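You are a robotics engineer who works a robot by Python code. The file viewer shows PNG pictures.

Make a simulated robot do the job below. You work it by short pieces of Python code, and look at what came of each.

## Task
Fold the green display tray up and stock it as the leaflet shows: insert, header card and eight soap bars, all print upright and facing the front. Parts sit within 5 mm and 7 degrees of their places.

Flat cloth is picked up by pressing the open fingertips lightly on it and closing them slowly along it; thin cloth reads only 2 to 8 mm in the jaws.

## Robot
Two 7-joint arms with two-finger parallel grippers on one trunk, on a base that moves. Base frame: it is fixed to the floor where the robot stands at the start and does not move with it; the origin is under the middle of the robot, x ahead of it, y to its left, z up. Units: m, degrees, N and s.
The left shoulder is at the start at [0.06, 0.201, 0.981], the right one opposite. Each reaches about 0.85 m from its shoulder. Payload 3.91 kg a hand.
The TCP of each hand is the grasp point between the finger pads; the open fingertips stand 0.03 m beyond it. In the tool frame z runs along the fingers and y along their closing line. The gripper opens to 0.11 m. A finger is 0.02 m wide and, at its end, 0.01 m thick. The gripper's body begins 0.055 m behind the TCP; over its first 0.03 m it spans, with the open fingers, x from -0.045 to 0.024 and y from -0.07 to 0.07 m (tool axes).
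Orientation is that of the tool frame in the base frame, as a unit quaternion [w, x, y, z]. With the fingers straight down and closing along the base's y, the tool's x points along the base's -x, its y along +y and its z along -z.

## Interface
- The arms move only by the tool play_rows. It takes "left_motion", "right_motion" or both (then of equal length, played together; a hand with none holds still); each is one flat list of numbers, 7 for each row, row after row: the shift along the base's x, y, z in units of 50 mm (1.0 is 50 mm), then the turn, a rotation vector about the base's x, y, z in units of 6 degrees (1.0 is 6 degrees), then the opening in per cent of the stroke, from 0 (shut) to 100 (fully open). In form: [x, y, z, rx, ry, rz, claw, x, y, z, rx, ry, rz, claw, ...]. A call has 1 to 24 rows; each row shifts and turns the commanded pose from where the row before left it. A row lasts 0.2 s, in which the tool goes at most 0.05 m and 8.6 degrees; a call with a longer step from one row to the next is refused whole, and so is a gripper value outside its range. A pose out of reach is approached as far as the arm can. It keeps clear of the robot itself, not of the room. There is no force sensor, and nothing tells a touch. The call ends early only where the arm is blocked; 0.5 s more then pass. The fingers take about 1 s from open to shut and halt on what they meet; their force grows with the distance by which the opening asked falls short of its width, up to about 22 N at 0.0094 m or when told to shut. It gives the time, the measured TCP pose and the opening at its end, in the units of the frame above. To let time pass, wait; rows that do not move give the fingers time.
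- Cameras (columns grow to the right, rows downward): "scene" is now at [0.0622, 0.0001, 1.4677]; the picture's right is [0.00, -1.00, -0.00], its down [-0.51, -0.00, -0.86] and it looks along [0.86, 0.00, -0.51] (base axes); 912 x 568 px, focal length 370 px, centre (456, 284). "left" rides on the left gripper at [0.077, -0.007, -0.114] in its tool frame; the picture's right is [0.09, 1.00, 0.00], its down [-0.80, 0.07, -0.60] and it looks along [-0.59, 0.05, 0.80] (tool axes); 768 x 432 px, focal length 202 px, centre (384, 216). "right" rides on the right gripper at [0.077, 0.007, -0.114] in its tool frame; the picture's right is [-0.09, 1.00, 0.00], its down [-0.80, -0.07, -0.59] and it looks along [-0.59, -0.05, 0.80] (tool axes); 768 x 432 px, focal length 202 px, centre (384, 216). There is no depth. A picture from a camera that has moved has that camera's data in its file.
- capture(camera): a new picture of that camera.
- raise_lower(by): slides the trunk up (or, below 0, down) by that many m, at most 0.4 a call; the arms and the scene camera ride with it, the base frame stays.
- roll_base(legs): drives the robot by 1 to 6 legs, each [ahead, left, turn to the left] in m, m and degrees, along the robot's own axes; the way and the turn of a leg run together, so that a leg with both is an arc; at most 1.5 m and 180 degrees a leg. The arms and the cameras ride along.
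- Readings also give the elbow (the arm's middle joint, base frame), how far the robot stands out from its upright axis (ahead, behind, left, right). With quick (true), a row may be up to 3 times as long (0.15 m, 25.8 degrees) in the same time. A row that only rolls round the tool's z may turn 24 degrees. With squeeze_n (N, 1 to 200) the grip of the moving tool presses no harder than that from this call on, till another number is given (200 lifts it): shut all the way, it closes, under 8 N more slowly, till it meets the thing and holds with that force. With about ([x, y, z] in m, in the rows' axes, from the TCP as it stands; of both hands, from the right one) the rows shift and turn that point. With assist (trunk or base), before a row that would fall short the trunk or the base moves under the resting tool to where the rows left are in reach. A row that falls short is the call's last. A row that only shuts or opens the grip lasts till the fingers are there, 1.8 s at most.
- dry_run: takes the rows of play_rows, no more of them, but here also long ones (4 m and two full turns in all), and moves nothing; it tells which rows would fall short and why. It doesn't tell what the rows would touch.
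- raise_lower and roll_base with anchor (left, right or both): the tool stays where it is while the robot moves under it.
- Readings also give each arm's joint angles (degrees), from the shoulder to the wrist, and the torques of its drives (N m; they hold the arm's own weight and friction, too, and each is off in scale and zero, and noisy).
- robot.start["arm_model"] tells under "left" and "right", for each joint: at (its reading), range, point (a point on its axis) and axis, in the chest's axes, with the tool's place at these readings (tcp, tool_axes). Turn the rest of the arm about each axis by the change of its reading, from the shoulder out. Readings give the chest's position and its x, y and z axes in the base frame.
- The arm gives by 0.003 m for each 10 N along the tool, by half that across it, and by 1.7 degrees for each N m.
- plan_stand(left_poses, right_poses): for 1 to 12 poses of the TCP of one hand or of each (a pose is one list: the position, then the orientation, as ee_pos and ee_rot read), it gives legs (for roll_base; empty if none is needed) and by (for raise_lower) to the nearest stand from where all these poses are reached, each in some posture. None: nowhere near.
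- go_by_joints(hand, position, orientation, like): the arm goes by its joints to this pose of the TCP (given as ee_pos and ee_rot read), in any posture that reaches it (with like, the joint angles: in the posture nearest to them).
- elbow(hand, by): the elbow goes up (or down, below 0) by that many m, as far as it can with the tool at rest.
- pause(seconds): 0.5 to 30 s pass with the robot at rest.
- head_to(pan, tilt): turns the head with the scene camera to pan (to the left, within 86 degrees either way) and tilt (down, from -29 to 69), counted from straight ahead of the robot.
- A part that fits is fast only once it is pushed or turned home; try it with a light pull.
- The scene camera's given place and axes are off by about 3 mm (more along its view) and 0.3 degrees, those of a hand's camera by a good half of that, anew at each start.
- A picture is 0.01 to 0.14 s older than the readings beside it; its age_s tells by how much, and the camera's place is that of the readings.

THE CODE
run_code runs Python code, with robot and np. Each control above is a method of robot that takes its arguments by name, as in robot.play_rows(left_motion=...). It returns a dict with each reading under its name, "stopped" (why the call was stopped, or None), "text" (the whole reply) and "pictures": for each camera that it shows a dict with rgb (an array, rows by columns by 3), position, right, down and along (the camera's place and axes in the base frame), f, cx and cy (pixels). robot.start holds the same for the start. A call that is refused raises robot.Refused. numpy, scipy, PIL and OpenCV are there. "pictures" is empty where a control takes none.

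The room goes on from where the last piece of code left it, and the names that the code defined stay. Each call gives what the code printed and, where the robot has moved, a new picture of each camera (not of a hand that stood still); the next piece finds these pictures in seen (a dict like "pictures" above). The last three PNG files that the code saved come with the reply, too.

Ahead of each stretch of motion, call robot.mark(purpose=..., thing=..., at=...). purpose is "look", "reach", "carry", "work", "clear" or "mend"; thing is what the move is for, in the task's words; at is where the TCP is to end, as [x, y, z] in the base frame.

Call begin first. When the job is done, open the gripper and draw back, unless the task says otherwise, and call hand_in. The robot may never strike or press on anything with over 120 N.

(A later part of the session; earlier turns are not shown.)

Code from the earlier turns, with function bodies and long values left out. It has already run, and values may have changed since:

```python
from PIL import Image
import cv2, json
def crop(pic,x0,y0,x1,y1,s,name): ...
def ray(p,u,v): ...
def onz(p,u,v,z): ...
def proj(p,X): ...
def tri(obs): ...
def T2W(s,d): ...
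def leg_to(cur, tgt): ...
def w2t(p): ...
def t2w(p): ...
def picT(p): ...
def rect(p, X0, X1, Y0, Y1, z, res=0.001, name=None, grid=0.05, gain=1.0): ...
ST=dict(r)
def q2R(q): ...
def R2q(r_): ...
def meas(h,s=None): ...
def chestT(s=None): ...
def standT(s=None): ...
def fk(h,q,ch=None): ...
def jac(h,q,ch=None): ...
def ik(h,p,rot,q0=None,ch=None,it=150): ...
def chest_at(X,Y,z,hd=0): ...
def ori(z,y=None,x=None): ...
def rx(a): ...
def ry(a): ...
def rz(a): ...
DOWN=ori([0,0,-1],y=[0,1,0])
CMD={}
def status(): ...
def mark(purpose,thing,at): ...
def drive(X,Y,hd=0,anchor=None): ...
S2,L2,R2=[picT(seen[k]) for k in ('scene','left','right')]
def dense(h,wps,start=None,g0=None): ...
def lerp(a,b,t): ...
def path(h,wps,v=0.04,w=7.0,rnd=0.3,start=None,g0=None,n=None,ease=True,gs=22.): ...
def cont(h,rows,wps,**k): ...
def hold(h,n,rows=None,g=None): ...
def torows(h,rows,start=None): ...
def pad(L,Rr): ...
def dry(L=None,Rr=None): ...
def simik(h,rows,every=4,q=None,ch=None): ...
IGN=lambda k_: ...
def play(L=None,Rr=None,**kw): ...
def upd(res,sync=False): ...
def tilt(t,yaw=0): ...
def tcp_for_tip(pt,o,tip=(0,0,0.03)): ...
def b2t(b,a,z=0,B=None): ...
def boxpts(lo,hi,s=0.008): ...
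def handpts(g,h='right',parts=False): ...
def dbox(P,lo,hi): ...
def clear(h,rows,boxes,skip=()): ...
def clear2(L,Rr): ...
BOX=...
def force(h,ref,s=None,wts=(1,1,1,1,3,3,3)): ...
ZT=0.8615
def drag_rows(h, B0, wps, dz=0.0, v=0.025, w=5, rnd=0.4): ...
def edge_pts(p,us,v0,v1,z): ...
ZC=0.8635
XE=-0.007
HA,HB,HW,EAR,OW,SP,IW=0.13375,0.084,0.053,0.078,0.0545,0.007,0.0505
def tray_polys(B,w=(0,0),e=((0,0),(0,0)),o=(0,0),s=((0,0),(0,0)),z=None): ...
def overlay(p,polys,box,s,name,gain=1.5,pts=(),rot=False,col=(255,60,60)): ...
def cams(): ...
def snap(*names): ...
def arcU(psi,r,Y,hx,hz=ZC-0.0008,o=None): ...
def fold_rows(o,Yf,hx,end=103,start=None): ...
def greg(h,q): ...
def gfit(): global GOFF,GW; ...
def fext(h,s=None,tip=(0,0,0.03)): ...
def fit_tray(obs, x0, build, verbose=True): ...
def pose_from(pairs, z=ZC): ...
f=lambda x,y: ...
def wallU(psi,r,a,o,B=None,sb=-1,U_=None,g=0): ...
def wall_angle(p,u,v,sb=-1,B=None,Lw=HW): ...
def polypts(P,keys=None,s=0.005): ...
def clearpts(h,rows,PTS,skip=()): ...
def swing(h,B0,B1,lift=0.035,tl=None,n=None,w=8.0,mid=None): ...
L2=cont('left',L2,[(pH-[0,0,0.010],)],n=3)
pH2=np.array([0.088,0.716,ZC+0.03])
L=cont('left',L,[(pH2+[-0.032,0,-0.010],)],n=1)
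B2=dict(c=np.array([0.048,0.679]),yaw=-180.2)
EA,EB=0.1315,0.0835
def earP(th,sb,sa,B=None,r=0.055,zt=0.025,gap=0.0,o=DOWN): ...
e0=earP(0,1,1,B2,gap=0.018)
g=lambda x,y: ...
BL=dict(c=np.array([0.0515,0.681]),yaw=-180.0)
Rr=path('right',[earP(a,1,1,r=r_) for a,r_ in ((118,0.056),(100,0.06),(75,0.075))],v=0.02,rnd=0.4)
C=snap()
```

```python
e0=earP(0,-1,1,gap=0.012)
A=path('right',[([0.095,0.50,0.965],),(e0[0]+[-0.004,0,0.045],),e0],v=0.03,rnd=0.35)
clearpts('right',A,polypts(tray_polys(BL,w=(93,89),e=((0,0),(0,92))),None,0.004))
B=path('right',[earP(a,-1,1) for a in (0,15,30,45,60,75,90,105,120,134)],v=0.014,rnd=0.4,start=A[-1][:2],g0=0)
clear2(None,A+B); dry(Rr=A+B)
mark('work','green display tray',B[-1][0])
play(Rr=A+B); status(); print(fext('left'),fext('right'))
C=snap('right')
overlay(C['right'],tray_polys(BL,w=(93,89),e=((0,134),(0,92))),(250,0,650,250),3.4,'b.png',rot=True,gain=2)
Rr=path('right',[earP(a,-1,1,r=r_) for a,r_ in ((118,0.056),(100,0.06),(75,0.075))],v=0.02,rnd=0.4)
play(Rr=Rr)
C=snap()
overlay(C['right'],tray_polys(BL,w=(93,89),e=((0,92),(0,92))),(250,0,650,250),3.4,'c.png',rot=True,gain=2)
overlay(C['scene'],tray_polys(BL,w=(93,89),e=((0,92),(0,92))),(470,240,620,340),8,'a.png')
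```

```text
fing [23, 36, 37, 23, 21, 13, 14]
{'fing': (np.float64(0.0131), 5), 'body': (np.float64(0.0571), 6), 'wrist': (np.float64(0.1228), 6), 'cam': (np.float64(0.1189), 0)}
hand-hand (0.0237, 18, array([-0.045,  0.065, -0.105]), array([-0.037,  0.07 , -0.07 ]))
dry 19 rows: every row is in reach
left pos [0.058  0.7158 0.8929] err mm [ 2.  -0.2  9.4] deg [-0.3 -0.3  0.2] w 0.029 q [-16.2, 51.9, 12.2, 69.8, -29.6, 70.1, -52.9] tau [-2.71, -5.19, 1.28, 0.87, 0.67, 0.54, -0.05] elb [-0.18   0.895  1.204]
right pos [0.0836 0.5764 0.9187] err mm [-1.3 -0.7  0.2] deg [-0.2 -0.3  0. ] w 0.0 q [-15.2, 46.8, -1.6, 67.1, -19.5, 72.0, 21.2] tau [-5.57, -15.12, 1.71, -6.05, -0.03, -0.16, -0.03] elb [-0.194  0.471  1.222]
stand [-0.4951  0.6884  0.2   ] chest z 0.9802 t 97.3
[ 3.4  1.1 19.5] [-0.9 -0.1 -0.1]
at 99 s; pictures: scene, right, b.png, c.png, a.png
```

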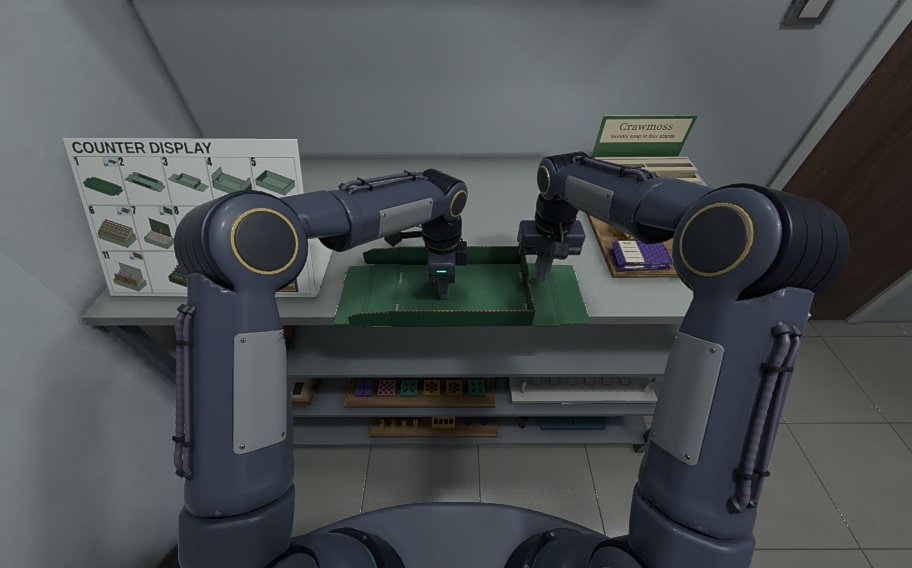

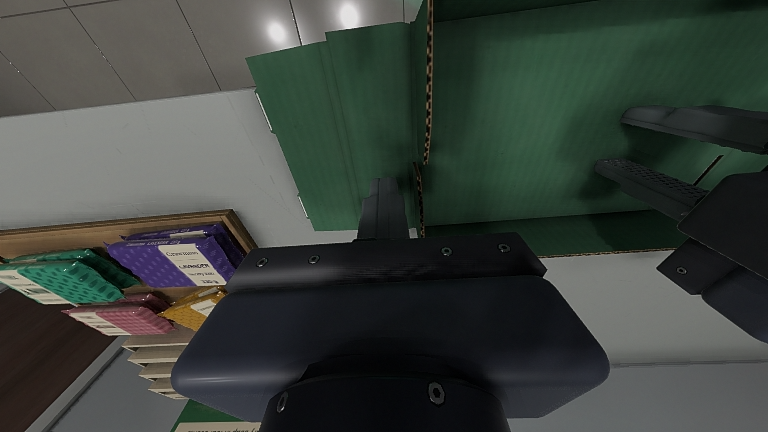

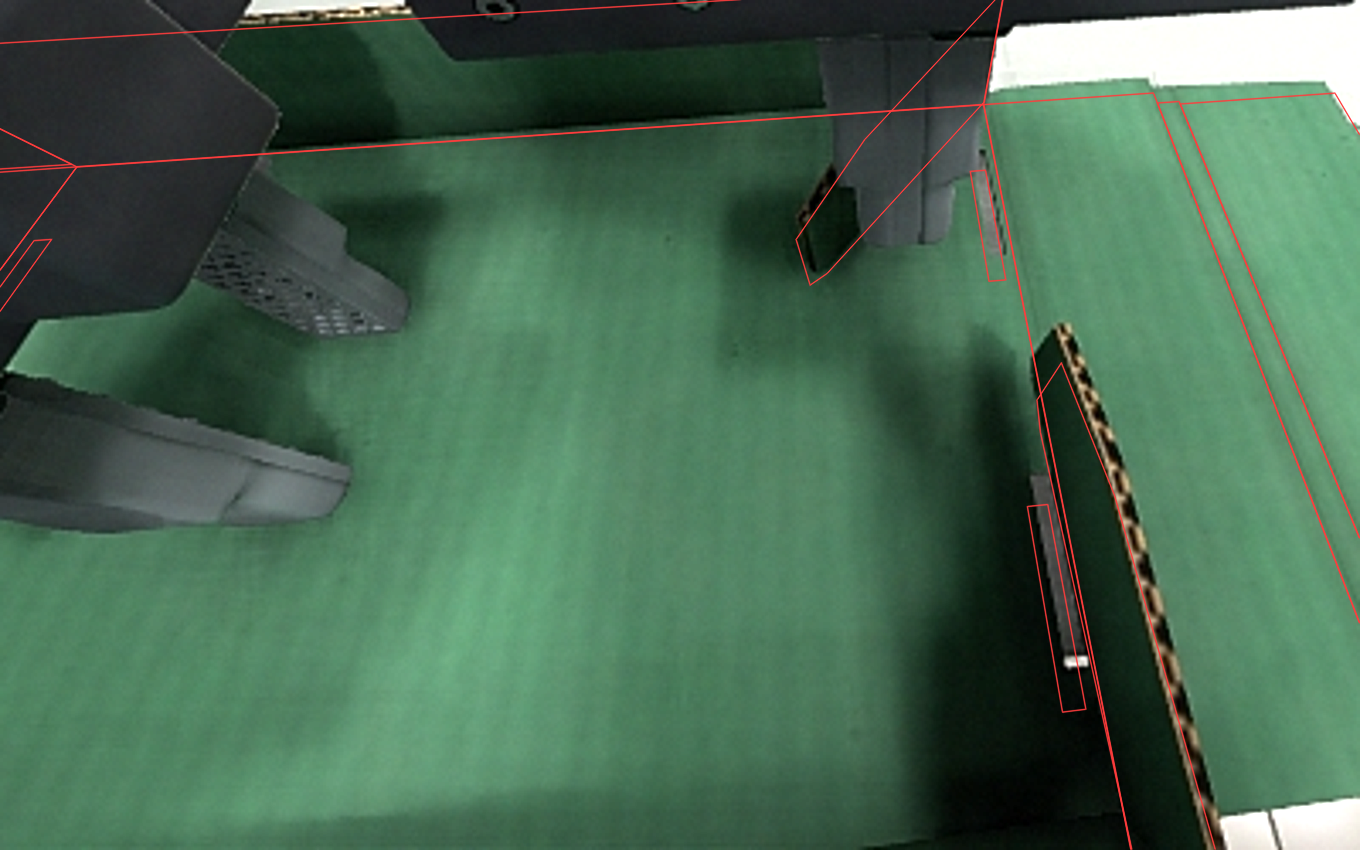

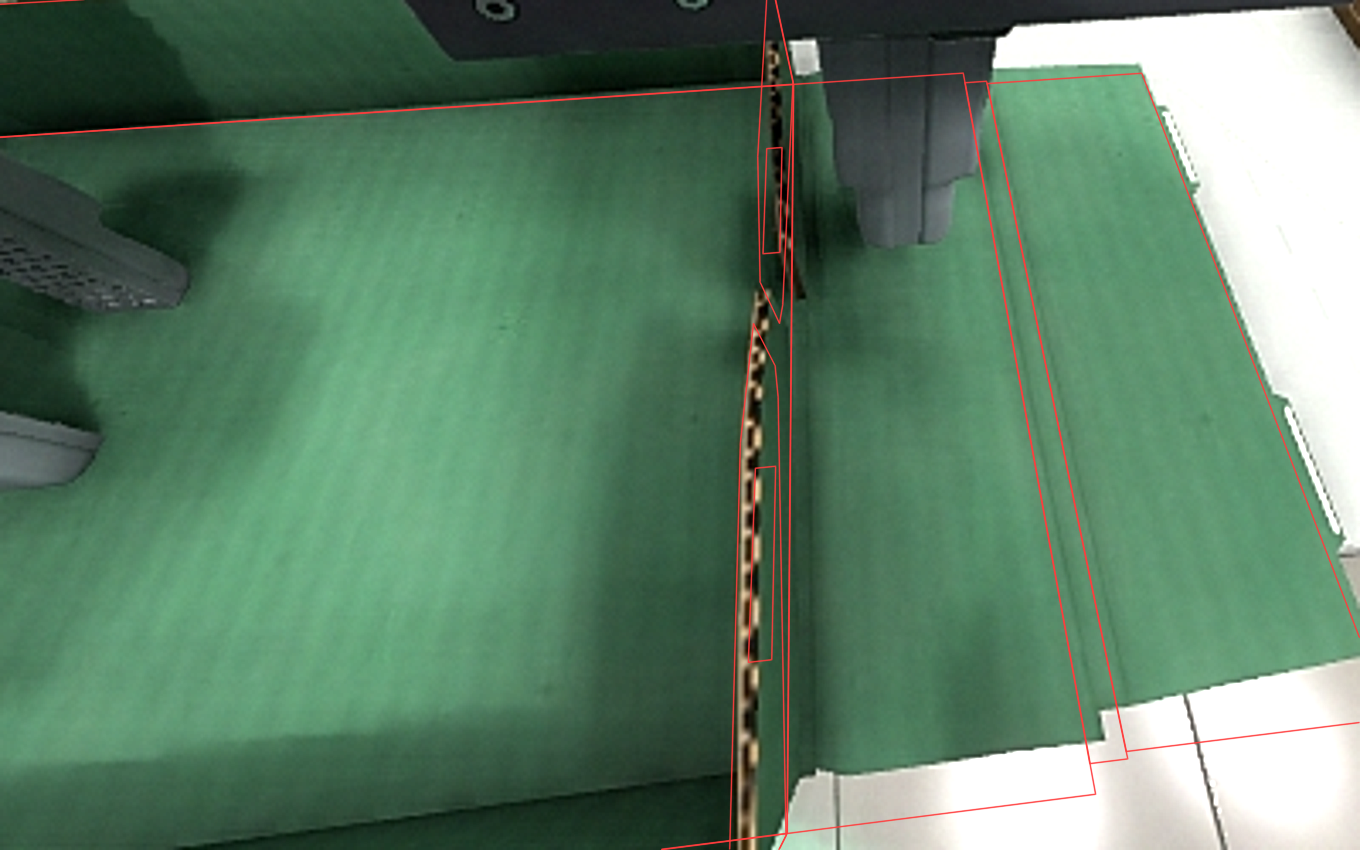

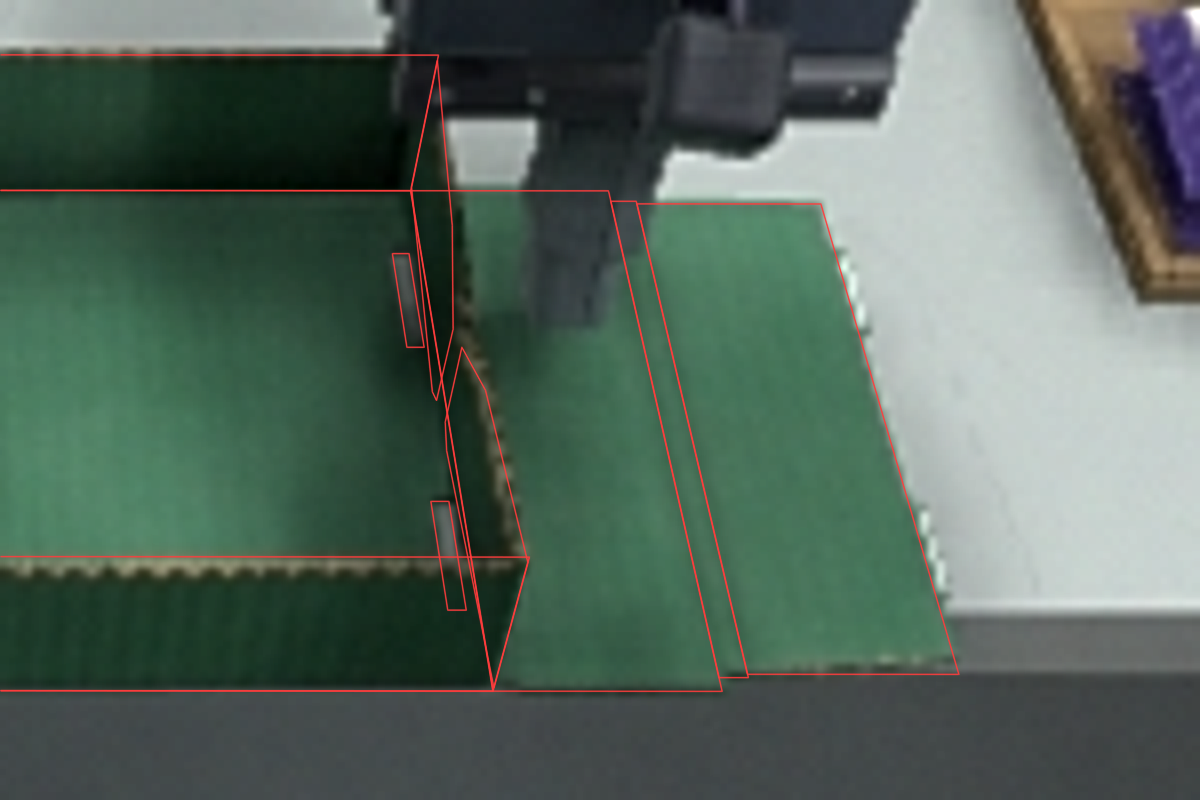

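```python
PICS={}
def edge_line(p,p0,p1,half=4,n=40):
    g=cv2.GaussianBlur(p['rgb'].astype(np.float32).mean(2),(0,0),0.7); p0=np.array(p0,float);p1=np.array(p1,float)
    d=(p1-p0)/np.linalg.norm(p1-p0); nn=np.array([-d[1],d[0]]); out=[]
    for t in np.linspace(0,1,n):
        c=p0+(p1-p0)*t; s=np.arange(-half,half+0.01,0.25)
        prof=np.mean([cv2.remap(g,(c[0]+k*d[0]+s*nn[0]-0.5).astype(np.float32)[None],(c[1]+k*d[1]+s*nn[1]-0.5).astype(np.float32)[None],cv2.INTER_LINEAR)[0] for k in (-2,-1,0,1,2)],0)
        dg=np.abs(np.gradient(prof)); k=dg.argmax(); sl=slice(max(0,k-4),k+5)
        out.append(c+nn*(dg[sl]@s[sl])/dg[sl].sum())
    return np.array(out)
E=edge_line(R2,(20,125.5),(760,39),n=24)
co=np.polyfit(E[:,0],E[:,1],1); print((E[:,1]-np.polyval(co,E[:,0])).round(1))
print(np.array([onz(R2,u,v,ZT)[:2] for u,v in E[::3]]).T)
E=edge_line(L2,(10,24),(730,98),n=24,half=5)
co=np.polyfit(E[:,0],E[:,1],1); print((E[:,1]-np.polyval(co,E[:,0])).round(1))
print(np.array([onz(L2,u,v,ZT)[:2] for u,v in E[::3]]).T)
def handmodel(h,gw=None):
    p,o=meas(h); w=(ST[h+'_grip_width'] if gw is None else gw)/2; out=[]
    for s in (1,-1):
        out.append(o.apply([(0.01,s*w,0.03),(0.01,s*(w+0.01),0.03),(0.01,s*(w+0.01),0.0),(0.01,s*w,0.0)])+p)
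    out.append(o.apply([(0.024,-0.058,-0.055),(0.024,0.058,-0.055)])+p)
    return out
overlay(C['right'],handmodel('right'),(330,140,450,250),8,'a.png',rot=True,gain=2.5)
overlay(C['left'],handmodel('left'),(310,140,470,250),8,'b.png',rot=True,gain=2.5)
```

```text
[-0.7 -0.3  0.  -0.1  0.1  0.1 -1.3 -1.2  0.5  0.4  0.6  0.9  0.8  0.7  0.6  0.4  0.7  0.7 -0.5  0.6 -0.7 -0.8 -0.8 -0.6]
[[ 0.0011  0.0004 -0.0023 -0.0017 -0.0026 -0.0042 -0.0062 -0.0075]
 [ 0.0204  0.1637  0.3001  0.4276  0.549   0.6639  0.7723  0.8753]]
Traceback (most recent call last):
  File "code47", line 15, in <module>
    E=edge_line(L2,(10,24),(730,98),n=24,half=5)
  File "code47", line 4, in edge_line
    g=cv2.GaussianBlur(p['rgb'].astype(np.float32).mean(2),(0,0),0.7); p0=np.array(p0,float);p1=np.array(p1,float)
                       ~^^^^^^^
TypeError: list indices must be integers or slices, not str
at 99 s; pictures: none, as the robot has not moved
```

```python
def handmodel(h,gw=None,s=None):
    p,o=meas(h,s); w=((s or ST)[h+'_grip_width'] if gw is None else gw)/2; out=[]
    for s in (1,-1):
        out.append(o.apply([(0.01,s*w,0.03),(0.01,s*(w+0.01),0.03),(0.01,s*(w+0.01),0.0),(0.01,s*w,0.0)])+p)
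    out.append(o.apply([(0.024,-0.058,-0.055),(0.024,0.058,-0.055)])+p)
    return out
overlay(C['right'],handmodel('right'),(320,160,450,260),9,'a.png',rot=True,gain=2.5)
overlay(C['left'],handmodel('left'),(310,160,470,260),8,'b.png',rot=True,gain=2.5)
im=crop(C['right'],390,120,460,245,9,'c.png'); Image.fromarray(np.clip(np.array(im.rotate(180))*3.0,0,255).astype(np.uint8)).save('c.png')
for h in ('left','right'):
    p,o=meas(h); print(o.inv().apply(C[h]['position']-p),o.inv().apply(C[h]['along']),C[h]['f'],C[h]['cx'],C[h]['cy'])
```

```text
[ 0.0767 -0.0088 -0.1138] [-0.5908  0.051   0.8052] 202.3 384.0 216.0
[ 0.0776  0.0055 -0.1153] [-0.5902 -0.0533  0.8055] 202.3 384.0 216.0
at 99 s; pictures: a.png, b.png, c.png
```

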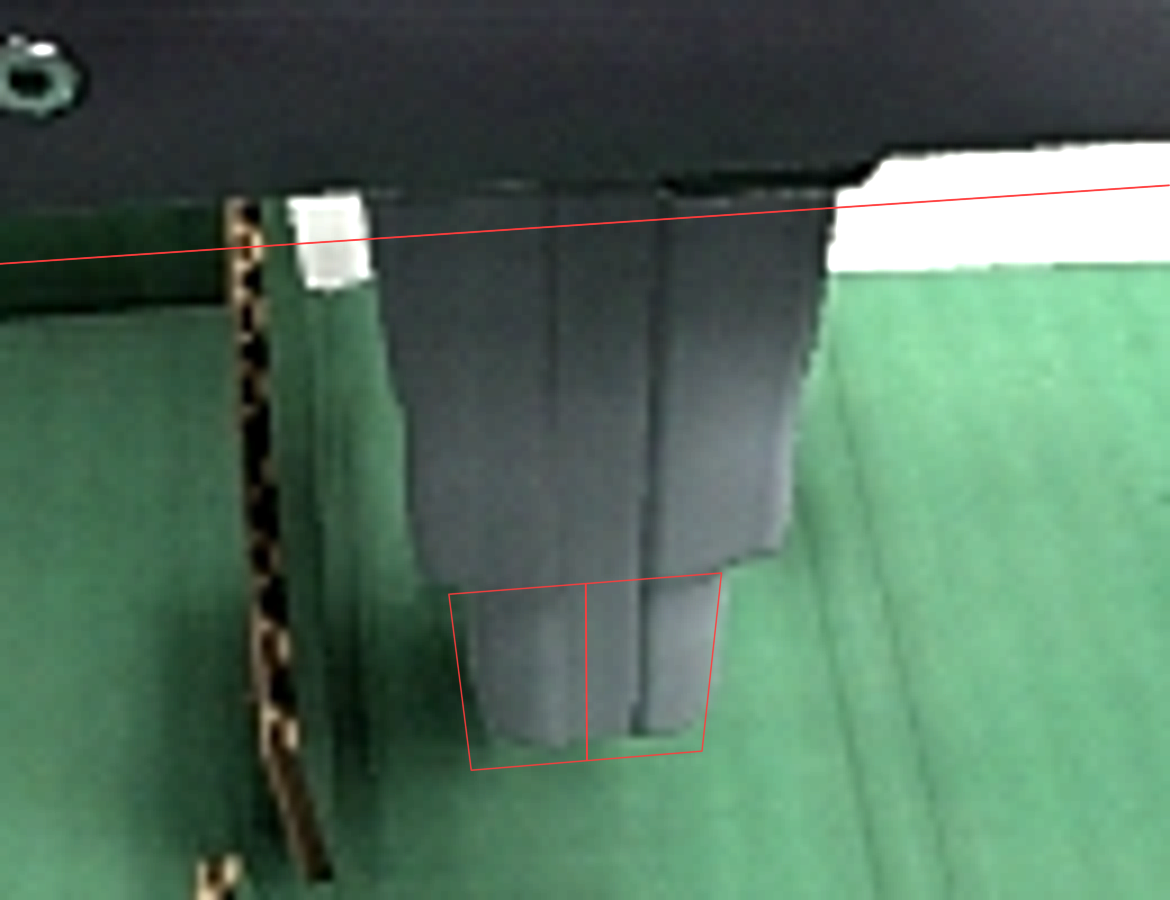

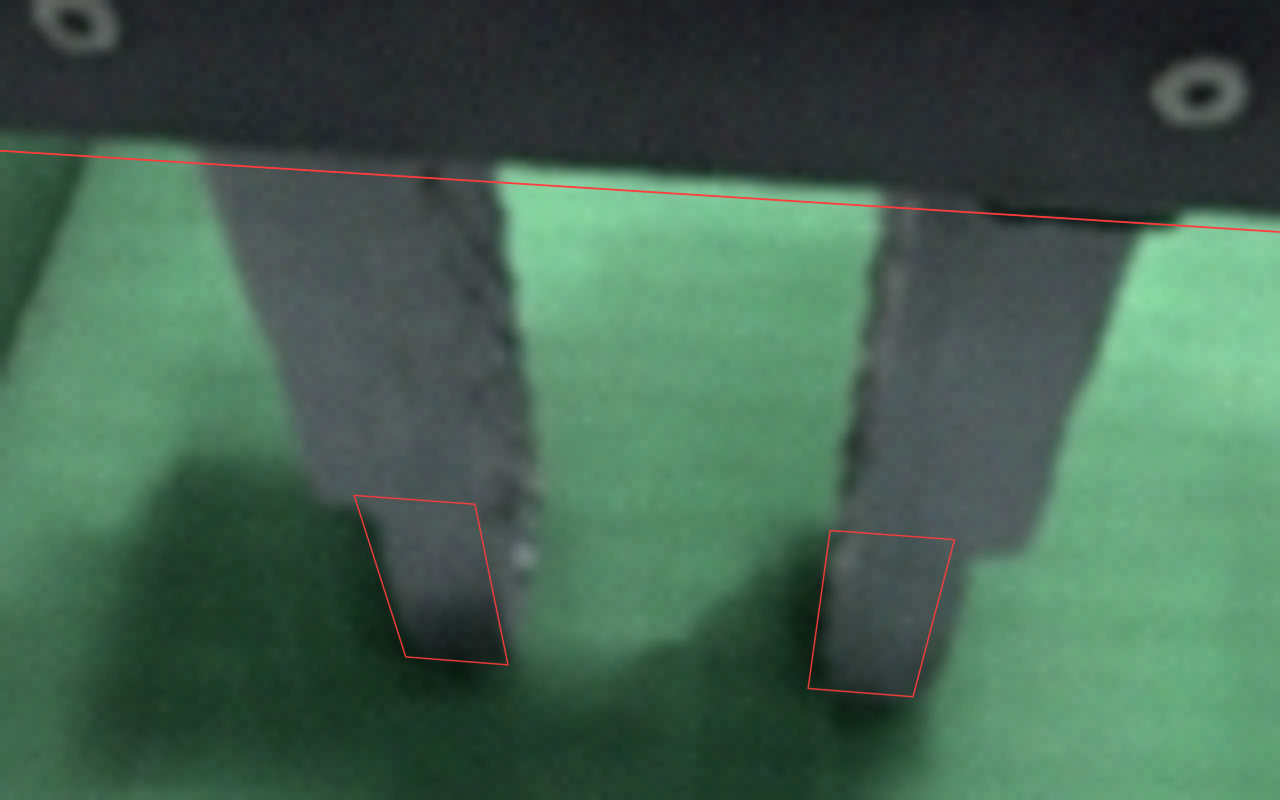

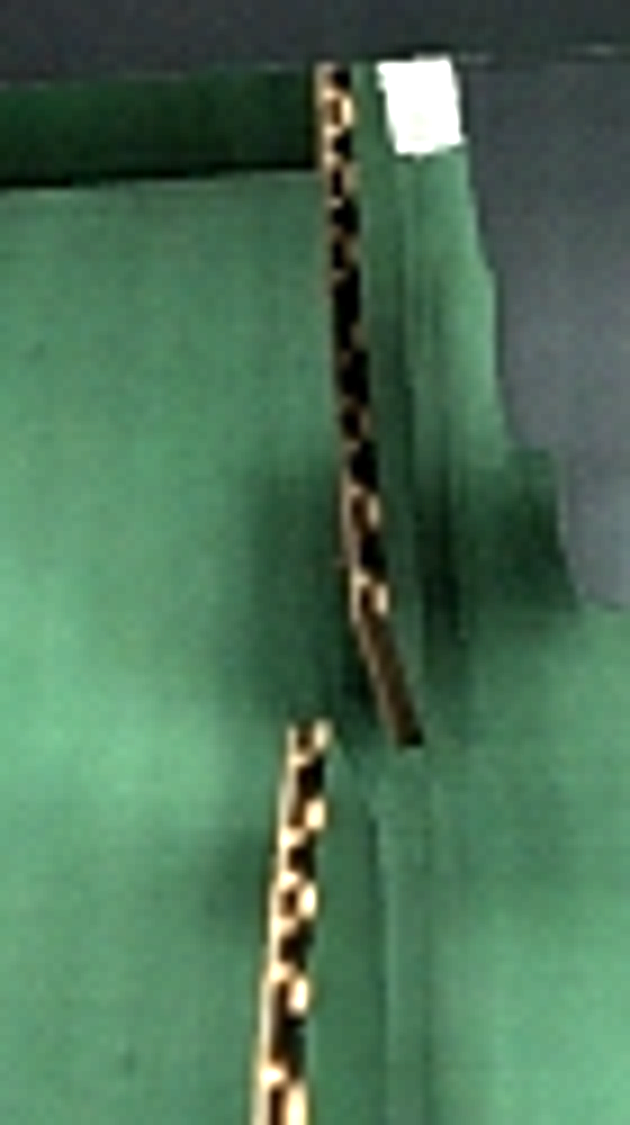

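```python
BL=dict(c=np.array([0.0525,0.681]),yaw=-179.8)
EC=0.135; ZM=ZC-0.0008
def endframe(B,sa):
    # origin on the end crease; es: inward, ex: along the crease (away from the robot)
    O=b2t(0,sa*EC,ZM-ZT,B); es=rz(B['yaw']).apply([0,-sa,0]); ex=np.cross(es,[0,0,1.]); 
    return O,es,ex
def chain(al,b1,b2):
    d=lambda t:np.array([-np.cos(np.radians(t)),np.sin(np.radians(t))])
    P1=OW*d(al); P2=P1+SP*d(al+b1); T=al+b1+b2
    return P1,P2,d(T),np.array([-np.sin(np.radians(T)),-np.cos(np.radians(T))])   # last: outer normal
def lead_pts(w):
    out=[]
    for z in np.arange(0.03,-0.055,-0.001):
        t=0.01 if z>0 else 0.014+0.004*(-z/0.055)
        for x in np.linspace(-0.01,0.01,11):
            out+= [(x,w/2,z),(x,w/2+t,z)]
    return np.array(out)
def touchP(al,b1,b2,rq,xq,o,w,B=None,sa=1,gap=0.0):
    O,es,ex=endframe(B or BL,sa); P1,P2,d,m=chain(al,b1,b2)
    d3=es*d[0]+np.array([0,0,d[1]]); m3=es*m[0]+np.array([0,0,m[1]]); root=O+es*P2[0]+np.array([0,0,P2[1]])
    Q=np.array([0,w/2+0.01,0.03]); F=o.apply(lead_pts(w)-Q)+d3*rq+ex*xq
    r_=F@d3; ins=(np.abs(F@ex)<0.078)&(r_<IW)&(r_>-0.003)
    k=np.argmin(np.where(ins,F@m3,9)); off=-(F@m3)[k]+0.0008+gap
    pq=root+d3*rq+ex*xq+m3*off
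    return (pq-o.apply(Q),o,w/0.11*100),r_[k],(F@ex)[k]
def lead(al):
    e=al if al<18 else 14+0.228*al
    return 0.47*e,0.41*e
WO=0.047
def stage1(B,sa,xe):
    O,es,ex=endframe(B,sa); x0=(xe-0.0175)-O[0]; wp=[]
    for al,rq,dx,t in [(0,0.036,0,47),(8,0.032,0,47),(16,0.029,0.002,47),(26,0.026,0.005,47),(38,0.024,0.008,45),(50,0.026,0.012,38),(60,0.031,0.02,27),(69,0.037,0.032,14),(77,0.042,0.045,0)]:
        b1,b2=lead(al); P,rc,xc=touchP(al,b1,b2,rq,x0+dx,tilt(t,B['yaw']+(180 if sa==1 else 0)),WO,B,sa)
        print(al,round(al+b1+b2),P[0],'contact r %.3f x %.3f'%(rc,xc)); wp.append(P)
    return wp
wp=stage1(BL,1,XE)
p0=wp[0][0]; o0=wp[0][1]; gW=wp[0][2]
A=path('right',[([0.02,0.47,0.935],tilt(12),gW),([-0.085,0.425,0.905],tilt(40),gW),(p0+[-0.035,0,-0.002],o0),(p0+[-0.012,0,-0.010],),(p0+[0,0,-0.007],)],v=0.03,rnd=0.35)
TP=polypts(tray_polys(BL,w=(93,89),e=((0,89),(0,92))),None,0.003)
clearpts('right',A,TP); clear('right',A,{k:BOX[k] for k in ('table','wood')})
B=path('right',wp,v=0.012,w=5,start=A[-1][:2],g0=gW)
clear('right',B,{k:BOX[k] for k in ('table','wood')}); clear2(None,B); simik('right',A+B,4); dry(Rr=A+B)
```

```text
0 0 [-0.046   0.4147  0.8682] contact r 0.046 x -0.078
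8 15 [-0.046   0.4167  0.8865] contact r 0.036 x -0.078
16 30 [-0.044   0.4211  0.9032] contact r 0.037 x -0.077
26 44 [-0.041   0.429   0.9189] contact r 0.039 x -0.077
38 58 [-0.0373  0.441   0.9363] contact r 0.043 x -0.078
50 72 [-0.0307  0.4579  0.9565] contact r 0.050 x -0.075
60 84 [-0.0179  0.4772  0.9739] contact r 0.050 x -0.070
69 95 [0.0004 0.4942 0.9866] contact r 0.035 x -0.055
77 105 [0.0206 0.5103 0.9936] contact r 0.042 x -0.036
fing [21, 32, 37, 32, 25, 29, 36, 28, 17, 7]
{'fing': (np.float64(0.0065), 9), 'body': (np.float64(0.06), 3), 'wrist': (np.float64(0.1291), 0), 'cam': (np.float64(0.1104), 0)}
{('table', 'fing'): (0.0121, 9)}
{('table', 'fing'): (0.0121, 0)}
hand-hand (0.0906, 17, array([-0.045,  0.   , -0.195]), array([-0.037,  0.07 , -0.085]))
0 [0.0623 0.5095 0.9218] [-10.  38.  -3.  77. -20.  66.  16.] err 0.0 0.0 elb [-0.226  0.431  1.241]
4 [-0.0326  0.4475  0.92  ] [ -9.  12. -10. 118. -36.  28.  25.] err 0.0 0.0 elb [-0.362  0.386  1.295]
8 [-0.0604  0.4147  0.8592] [  41.   18.   27.  138. -162.   26.  133.] err 0.0 0.0 elb [-0.352  0.314  1.258]
12 [-0.0455  0.4178  0.8907] [  27.   12.   16.  134. -156.   18.  132.] err 0.0 0.0 elb [-0.369  0.345  1.28 ]
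16 [-0.0381  0.4385  0.9325] [   3.    6.   -1.  131. -113.   12.   96.] err 0.0 0.0 elb [-0.396  0.372  1.295]
20 [-0.0236  0.4685  0.9661] [ -4.   8.   3. 117. -44.  31.  34.] err 0.0 0.0 elb [-0.386  0.377  1.296]
24 [0.0027 0.496  0.9872] [ -5.  20.   8.  94. -28.  61.  23.] err 0.0 0.0 elb [-0.319  0.389  1.283]
27 [0.0206 0.5103 0.9936] [ -6.  30.   8.  78. -24.  78.  20.] err 0.0 0.0 elb [-0.266  0.406  1.262]
dry 28 rows: every row is in reach
at 99 s; pictures: scene
```

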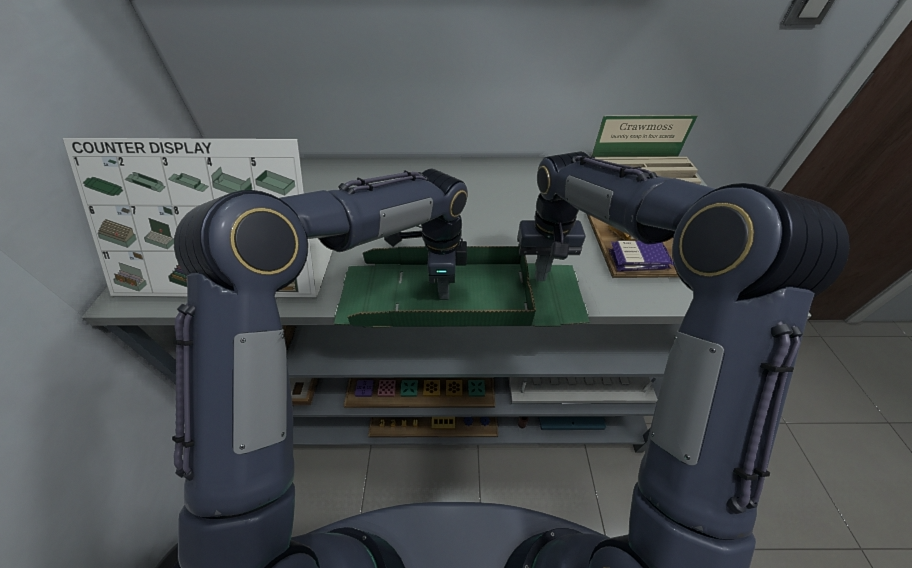

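```python
def stage1(B,sa,xe):
    O,es,ex=endframe(B,sa); x0=(xe-0.0175)-O[0]; wp=[]
    for al,rq,dx,t,yw in [(0,0.034,0,44,-10),(8,0.031,0,44,-10),(16,0.028,0.002,44,-10),(26,0.025,0.005,44,-10),(38,0.023,0.008,42,-10),(50,0.024,0.012,36,-8),(60,0.029,0.02,26,-5),(69,0.036,0.032,13,-2),(77,0.042,0.045,0,0)]:
        b1,b2=lead(al); P,rc,xc=touchP(al,b1,b2,rq,x0+dx,tilt(t,yw+B['yaw']+(180 if sa==1 else 0)),WO,B,sa)
        print(al,round(al+b1+b2),P[0],'contact r %.3f x %.3f'%(rc,xc)); wp.append(P)
    return wp
wp=stage1(BL,1,XE)
p0=wp[0][0]; o0=wp[0][1]; gW=wp[0][2]
A=path('right',[([0.02,0.47,0.935],tilt(12,-5),gW),([-0.085,0.43,0.905],tilt(38,-10),gW),(p0+[-0.035,0,-0.002],o0),(p0+[-0.012,0,-0.010],),(p0+[0,0,-0.007],)],v=0.025,w=5,rnd=0.35)
clearpts('right',A,TP); clear('right',A,{k:BOX[k] for k in ('table','wood')})
B=path('right',wp,v=0.012,w=5,start=A[-1][:2],g0=gW)
simik('right',A+B,4)
mark('reach','green display tray',A[-1][0])
play(Rr=A); status()
C=snap()
overlay(C['right'],tray_polys(BL,w=(93,89),e=((0,89),(0,92))),(250,100,650,260),3.4,'c.png',rot=True,gain=2)
overlay(C['scene'],list(tray_polys(BL,w=(93,89),e=((0,89),(0,92))).values())+handmodel('right'),(490,260,640,370),8,'a.png')
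```

```text
0 0 [-0.0504  0.4208  0.8686] contact r 0.034 x -0.078
8 15 [-0.0504  0.4216  0.8867] contact r 0.035 x -0.078
16 30 [-0.0484  0.4253  0.9025] contact r 0.036 x -0.078
26 44 [-0.0454  0.4325  0.9179] contact r 0.038 x -0.078
38 58 [-0.0417  0.4436  0.9353] contact r 0.043 x -0.078
50 72 [-0.0343  0.4552  0.9533] contact r 0.050 x -0.076
60 84 [-0.0203  0.4768  0.972 ] contact r 0.050 x -0.077
69 95 [-0.0002  0.4941  0.9857] contact r 0.034 x -0.055
77 105 [0.0206 0.5103 0.9936] contact r 0.042 x -0.036
fing [20, 29, 36, 37, 33, 27, 23, 27, 32, 29, 26, 15, 5]
{'fing': (np.float64(0.0053), 12), 'body': (np.float64(0.0569), 5), 'wrist': (np.float64(0.1177), 12), 'cam': (np.float64(0.1101), 0)}
{('table', 'fing'): (0.0121, 12)}
0 [0.0646 0.5117 0.9211] [-10.  39.  -3.  76. -20.  67.  17.] err 0.0 0.0 elb [-0.222  0.434  1.239]
4 [-0.005   0.4605  0.9279] [-12.  19.  -9. 106. -30.  41.  28.] err 0.0 0.0 elb [-0.324  0.4    1.288]
8 [-0.0775  0.4327  0.9067] [-24.   6. -26. 134. -85.  19.  81.] err 0.0 0.0 elb [-0.398  0.388  1.301]
12 [-0.0504  0.4208  0.8616] [ -13.   19.  -22.  135. -155.   23.  148.] err 0.0 0.0 elb [-0.323  0.402  1.288]
16 [-0.0485  0.4253  0.9016] [ -32.   13.  -39.  134. -135.   16.  131.] err 0.0 0.0 elb [-0.366  0.415  1.303]
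20 [-0.0393  0.4474  0.9411] [-57.  12. -58. 127. -69.  14.  69.] err 0.0 0.0 elb [-0.394  0.431  1.311]
24 [-0.0201  0.4761  0.9713] [-41.  13. -36. 111. -27.  37.  27.] err 0.0 0.0 elb [-0.375  0.422  1.307]
28 [0.0091 0.5014 0.9893] [-32.  26. -29.  88. -10.  64.  10.] err 0.0 0.0 elb [-0.308  0.458  1.293]
30 [0.0206 0.5103 0.9936] [-29.  32. -27.  78.  -6.  75.   7.] err 0.0 0.0 elb [-0.278  0.472  1.28 ]
left pos [0.0578 0.7158 0.8929] err mm [ 1.8 -0.2  9.4] deg [-0.3 -0.3  0.2] w 0.0291 q [-16.2, 51.9, 12.2, 69.6, -29.6, 70.2, -52.9] tau [-3.12, -4.95, 1.39, 0.56, 0.72, 0.47, -0.06] elb [-0.178  0.896  1.203]
right pos [-0.0514  0.4201  0.8618] err mm [-1.  -0.6  0.2] deg [ 0.1 -0.1 -0.2] w 0.0464 q [-5.9, 18.2, -14.7, 135.7, -149.4, 24.6, 142.3] tau [-3.11, -7.75, 1.25, -3.2, -0.21, 0.6, -0.04] elb [-0.326  0.39   1.285]
stand [-0.4951  0.6884  0.2   ] chest z 0.9803 t 102.0
at 102 s; pictures: scene, right, c.png, a.png
```

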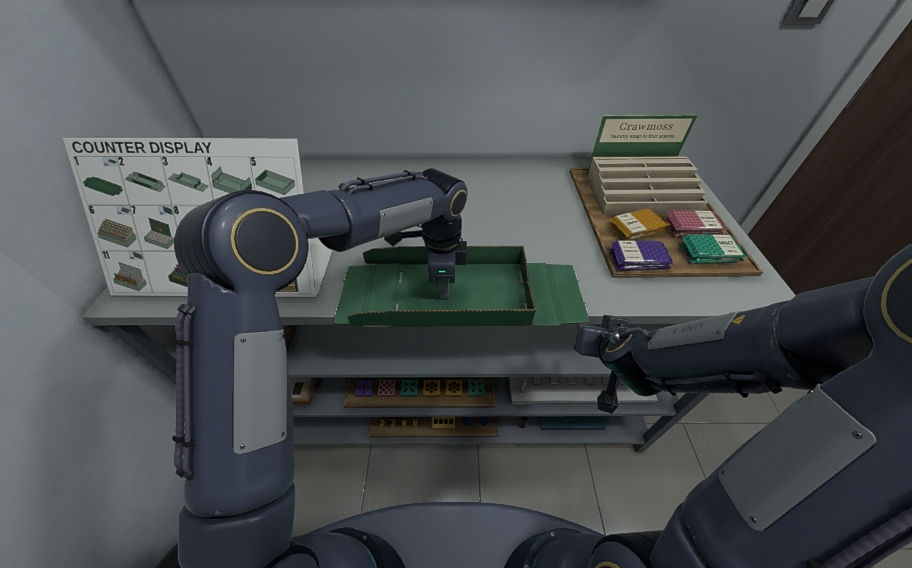

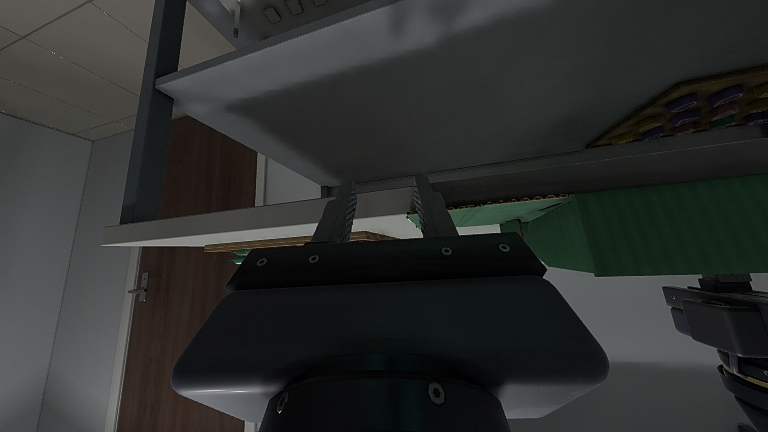

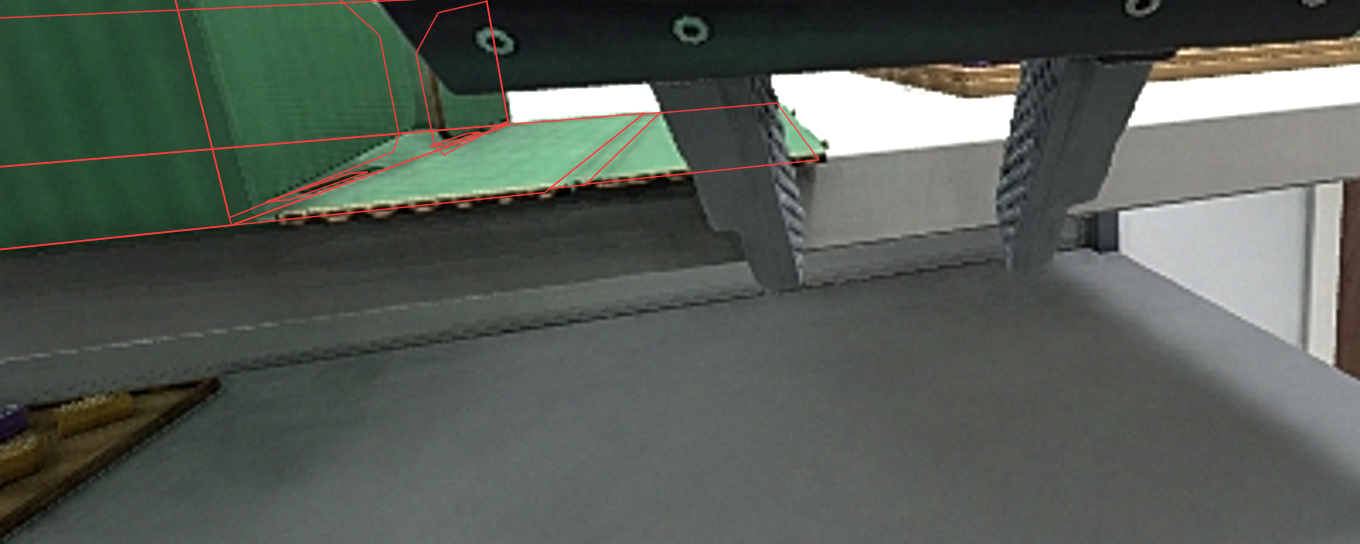

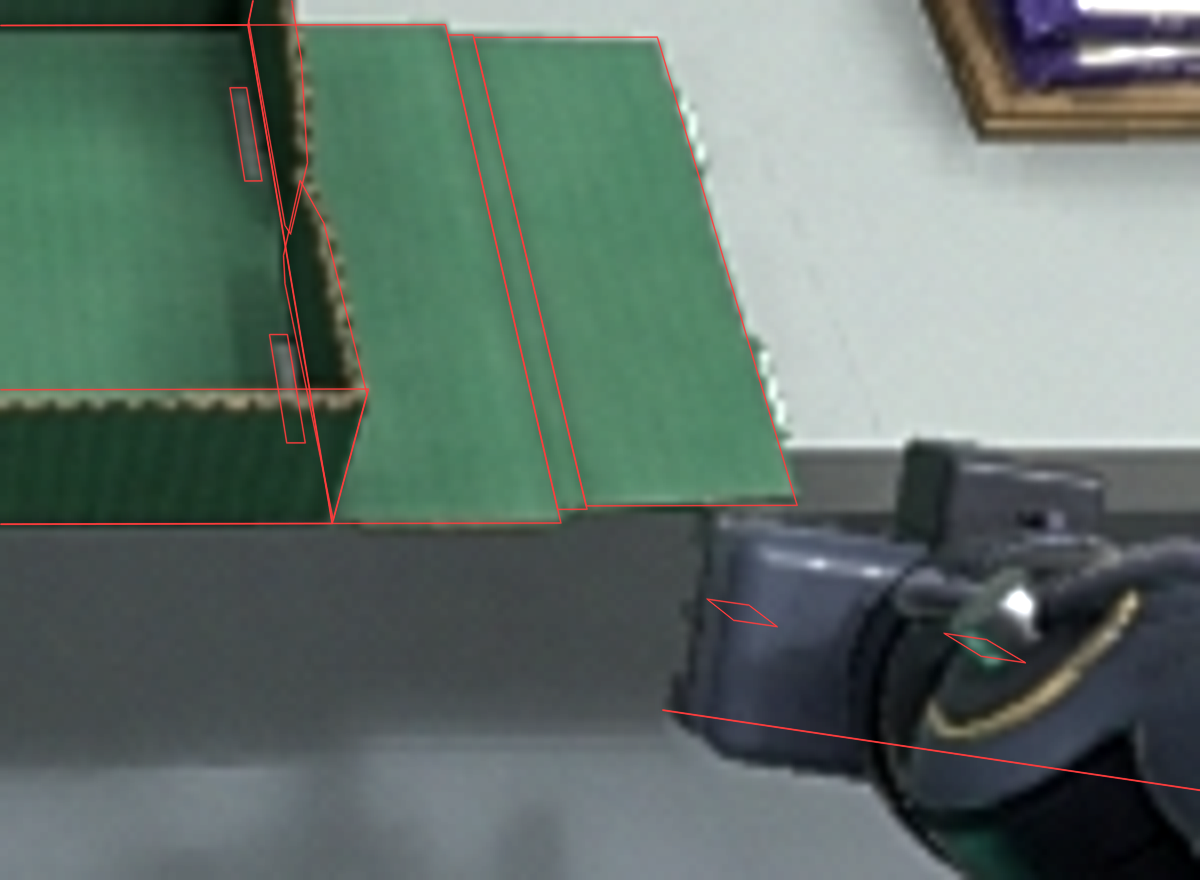

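```python
def stage1(B,sa,xe):
    O,es,ex=endframe(B,sa); x0=(xe-0.0175)-O[0]; wp=[]
    for al,rq,dx,t,yw in [(0,0.034,0.004,44,-10),(8,0.029,0.004,44,-10),(16,0.025,0.006,44,-10),(26,0.021,0.009,44,-10),(38,0.018,0.011,42,-10),(50,0.019,0.013,36,-8),(60,0.027,0.02,26,-5),(69,0.036,0.032,13,-2),(77,0.042,0.045,0,0)]:
        b1,b2=lead(al); P,rc,xc=touchP(al,b1,b2,rq,x0+dx,tilt(t,yw+B['yaw']+(180 if sa==1 else 0)),WO,B,sa)
        print(al,round(al+b1+b2),P[0],'contact r %.3f x %.3f'%(rc,xc)); wp.append(P)
    return wp
wp=stage1(BL,1,XE)
B=path('right',wp,v=0.011,w=4.5)
clear('right',B,{k:BOX[k] for k in ('table','wood')})
mark('work','green display tray',B[-1][0])
play(Rr=B); status(); print(fext('left'),fext('right'))
C=snap()
ST_=dict(w=(93,89),e=((0,89),(0,92)),o=(0,77),s=((0,0),lead(77)))
overlay(C['right'],tray_polys(BL,**ST_),(250,20,650,260),3.4,'c.png',rot=True,gain=2)
overlay(C['scene'],tray_polys(BL,**ST_),(470,220,620,340),8,'a.png')
```

```text
0 0 [-0.0464  0.4208  0.865 ] contact r 0.033 x -0.077
8 15 [-0.0464  0.4226  0.8827] contact r 0.033 x -0.077
16 30 [-0.0444  0.4262  0.898 ] contact r 0.034 x -0.077
26 44 [-0.0414  0.433   0.9126] contact r 0.036 x -0.078
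38 58 [-0.0387  0.4446  0.93  ] contact r 0.040 x -0.078
50 72 [-0.0333  0.4544  0.9477] contact r 0.050 x -0.077
60 84 [-0.0203  0.4728  0.9696] contact r 0.050 x -0.077
69 95 [-0.0002  0.4941  0.9857] contact r 0.034 x -0.055
77 105 [0.0206 0.5103 0.9936] contact r 0.042 x -0.036
{('table', 'fing'): (0.0083, 0)}
left pos [0.0579 0.7159 0.8921] err mm [ 1.9 -0.1  8.6] deg [-0.3 -0.3  0.3] w 0.0298 q [-16.2, 51.8, 12.2, 69.8, -29.5, 70.2, -52.8] tau [-2.24, -6.0, 0.68, 0.35, 0.19, 0.31, -0.13] elb [-0.18   0.896  1.202]
right pos [0.0195 0.5109 0.9937] err mm [-1.1  0.6  0.1] deg [-0.2  0.   0.1] w 0.0465 q [-17.9, 29.5, -9.2, 78.6, -15.9, 76.2, 14.0] tau [-5.36, -10.98, 2.19, -6.94, 0.18, -0.14, 0.04] elb [-0.277  0.436  1.275]
stand [-0.4951  0.6884  0.2   ] chest z 0.9803 t 106.9
[ 1.6  0.1 18.9] [-0.9 -1.3 -0.8]
at 107 s; pictures: scene, right, c.png, a.png
```

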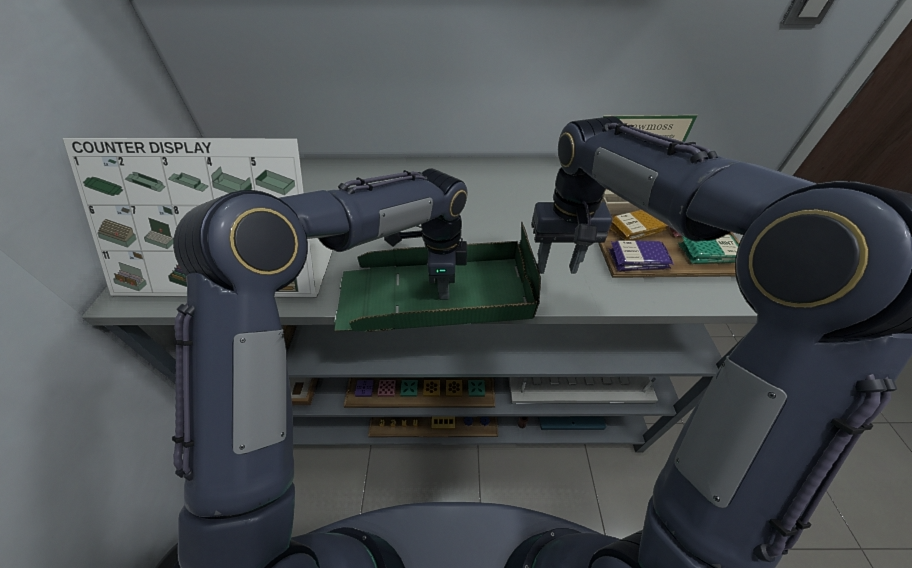

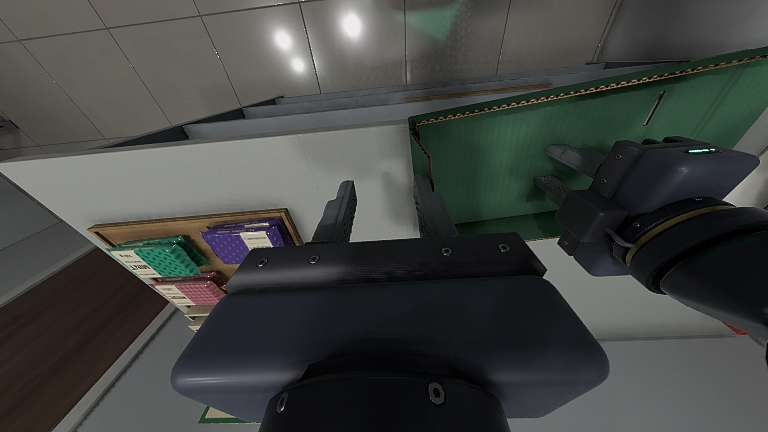

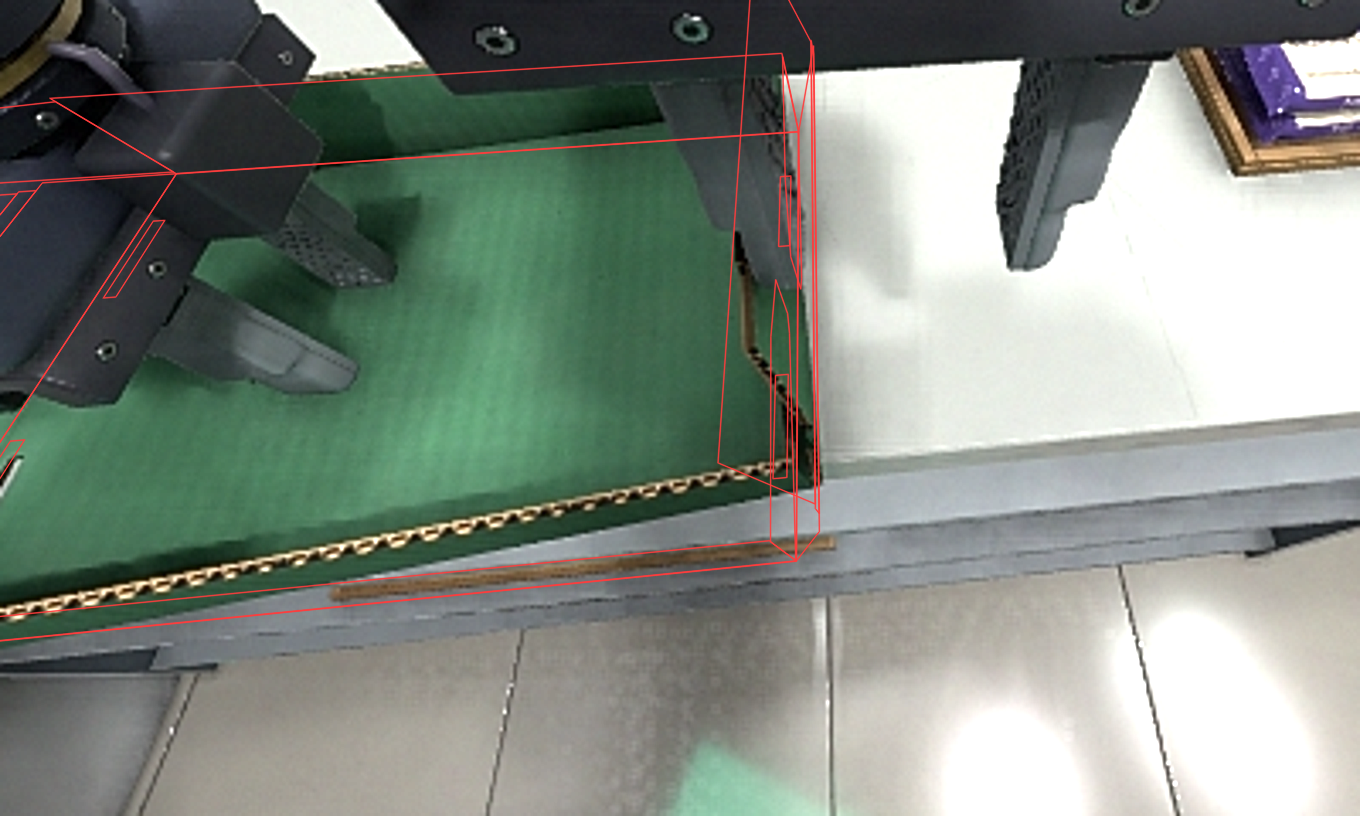

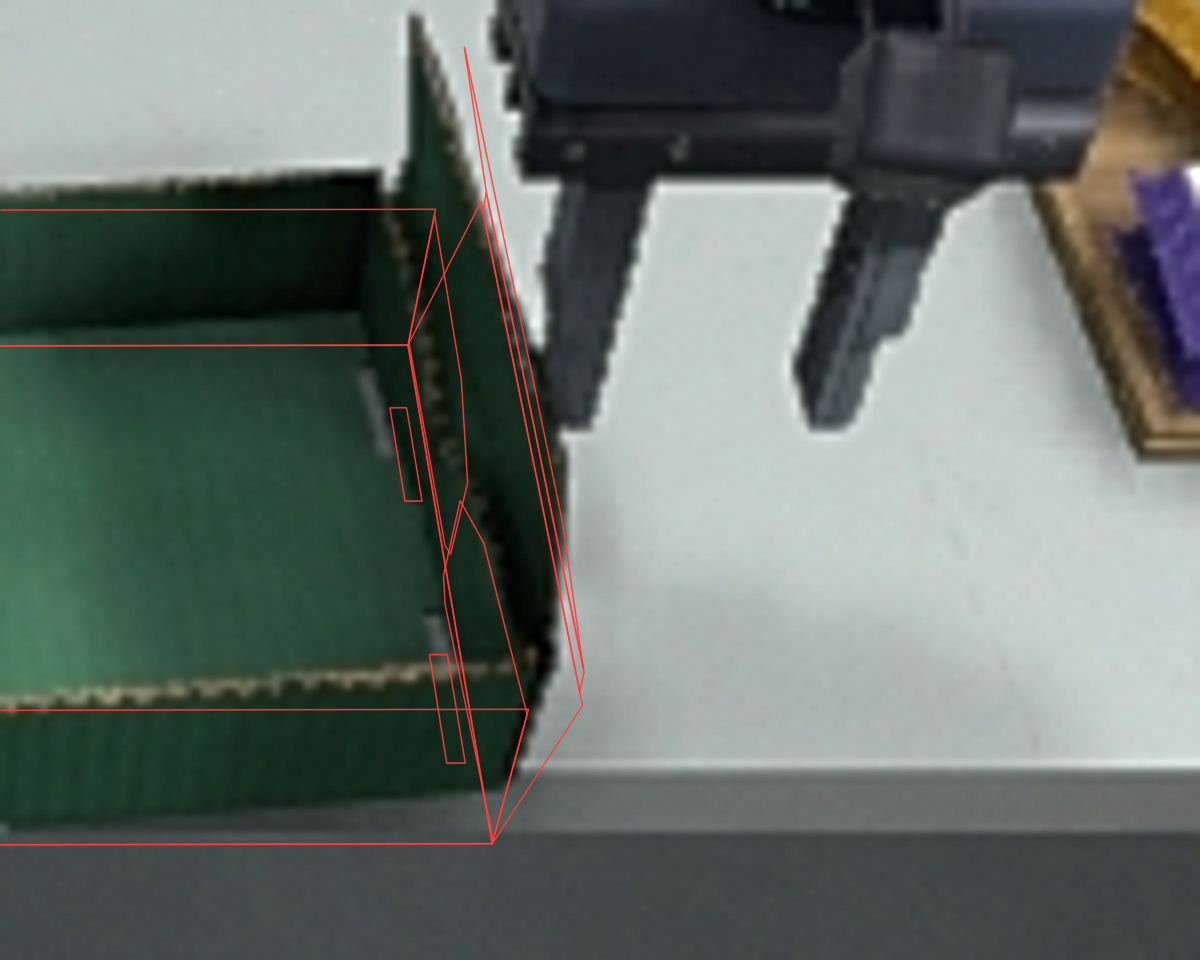

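```python
crop(C['left'],220,0,560,100,4,'b.png')
g=lambda x,y:(470+x/8,220+y/8)
f=lambda x,y:(650-x/3.4,260-y/3.4)
for nm,obs in dict(tipnear=[(C['right'],*f(752,352)),(C['scene'],*g(563,470))]).items(): print(nm,tri(obs))
```

```text
tipnear (array([-0.0032,  0.5435,  0.9653]), [array([-0.6, -0.6]), array([-0.2, -0.3])])
at 107 s; pictures: b.png
```

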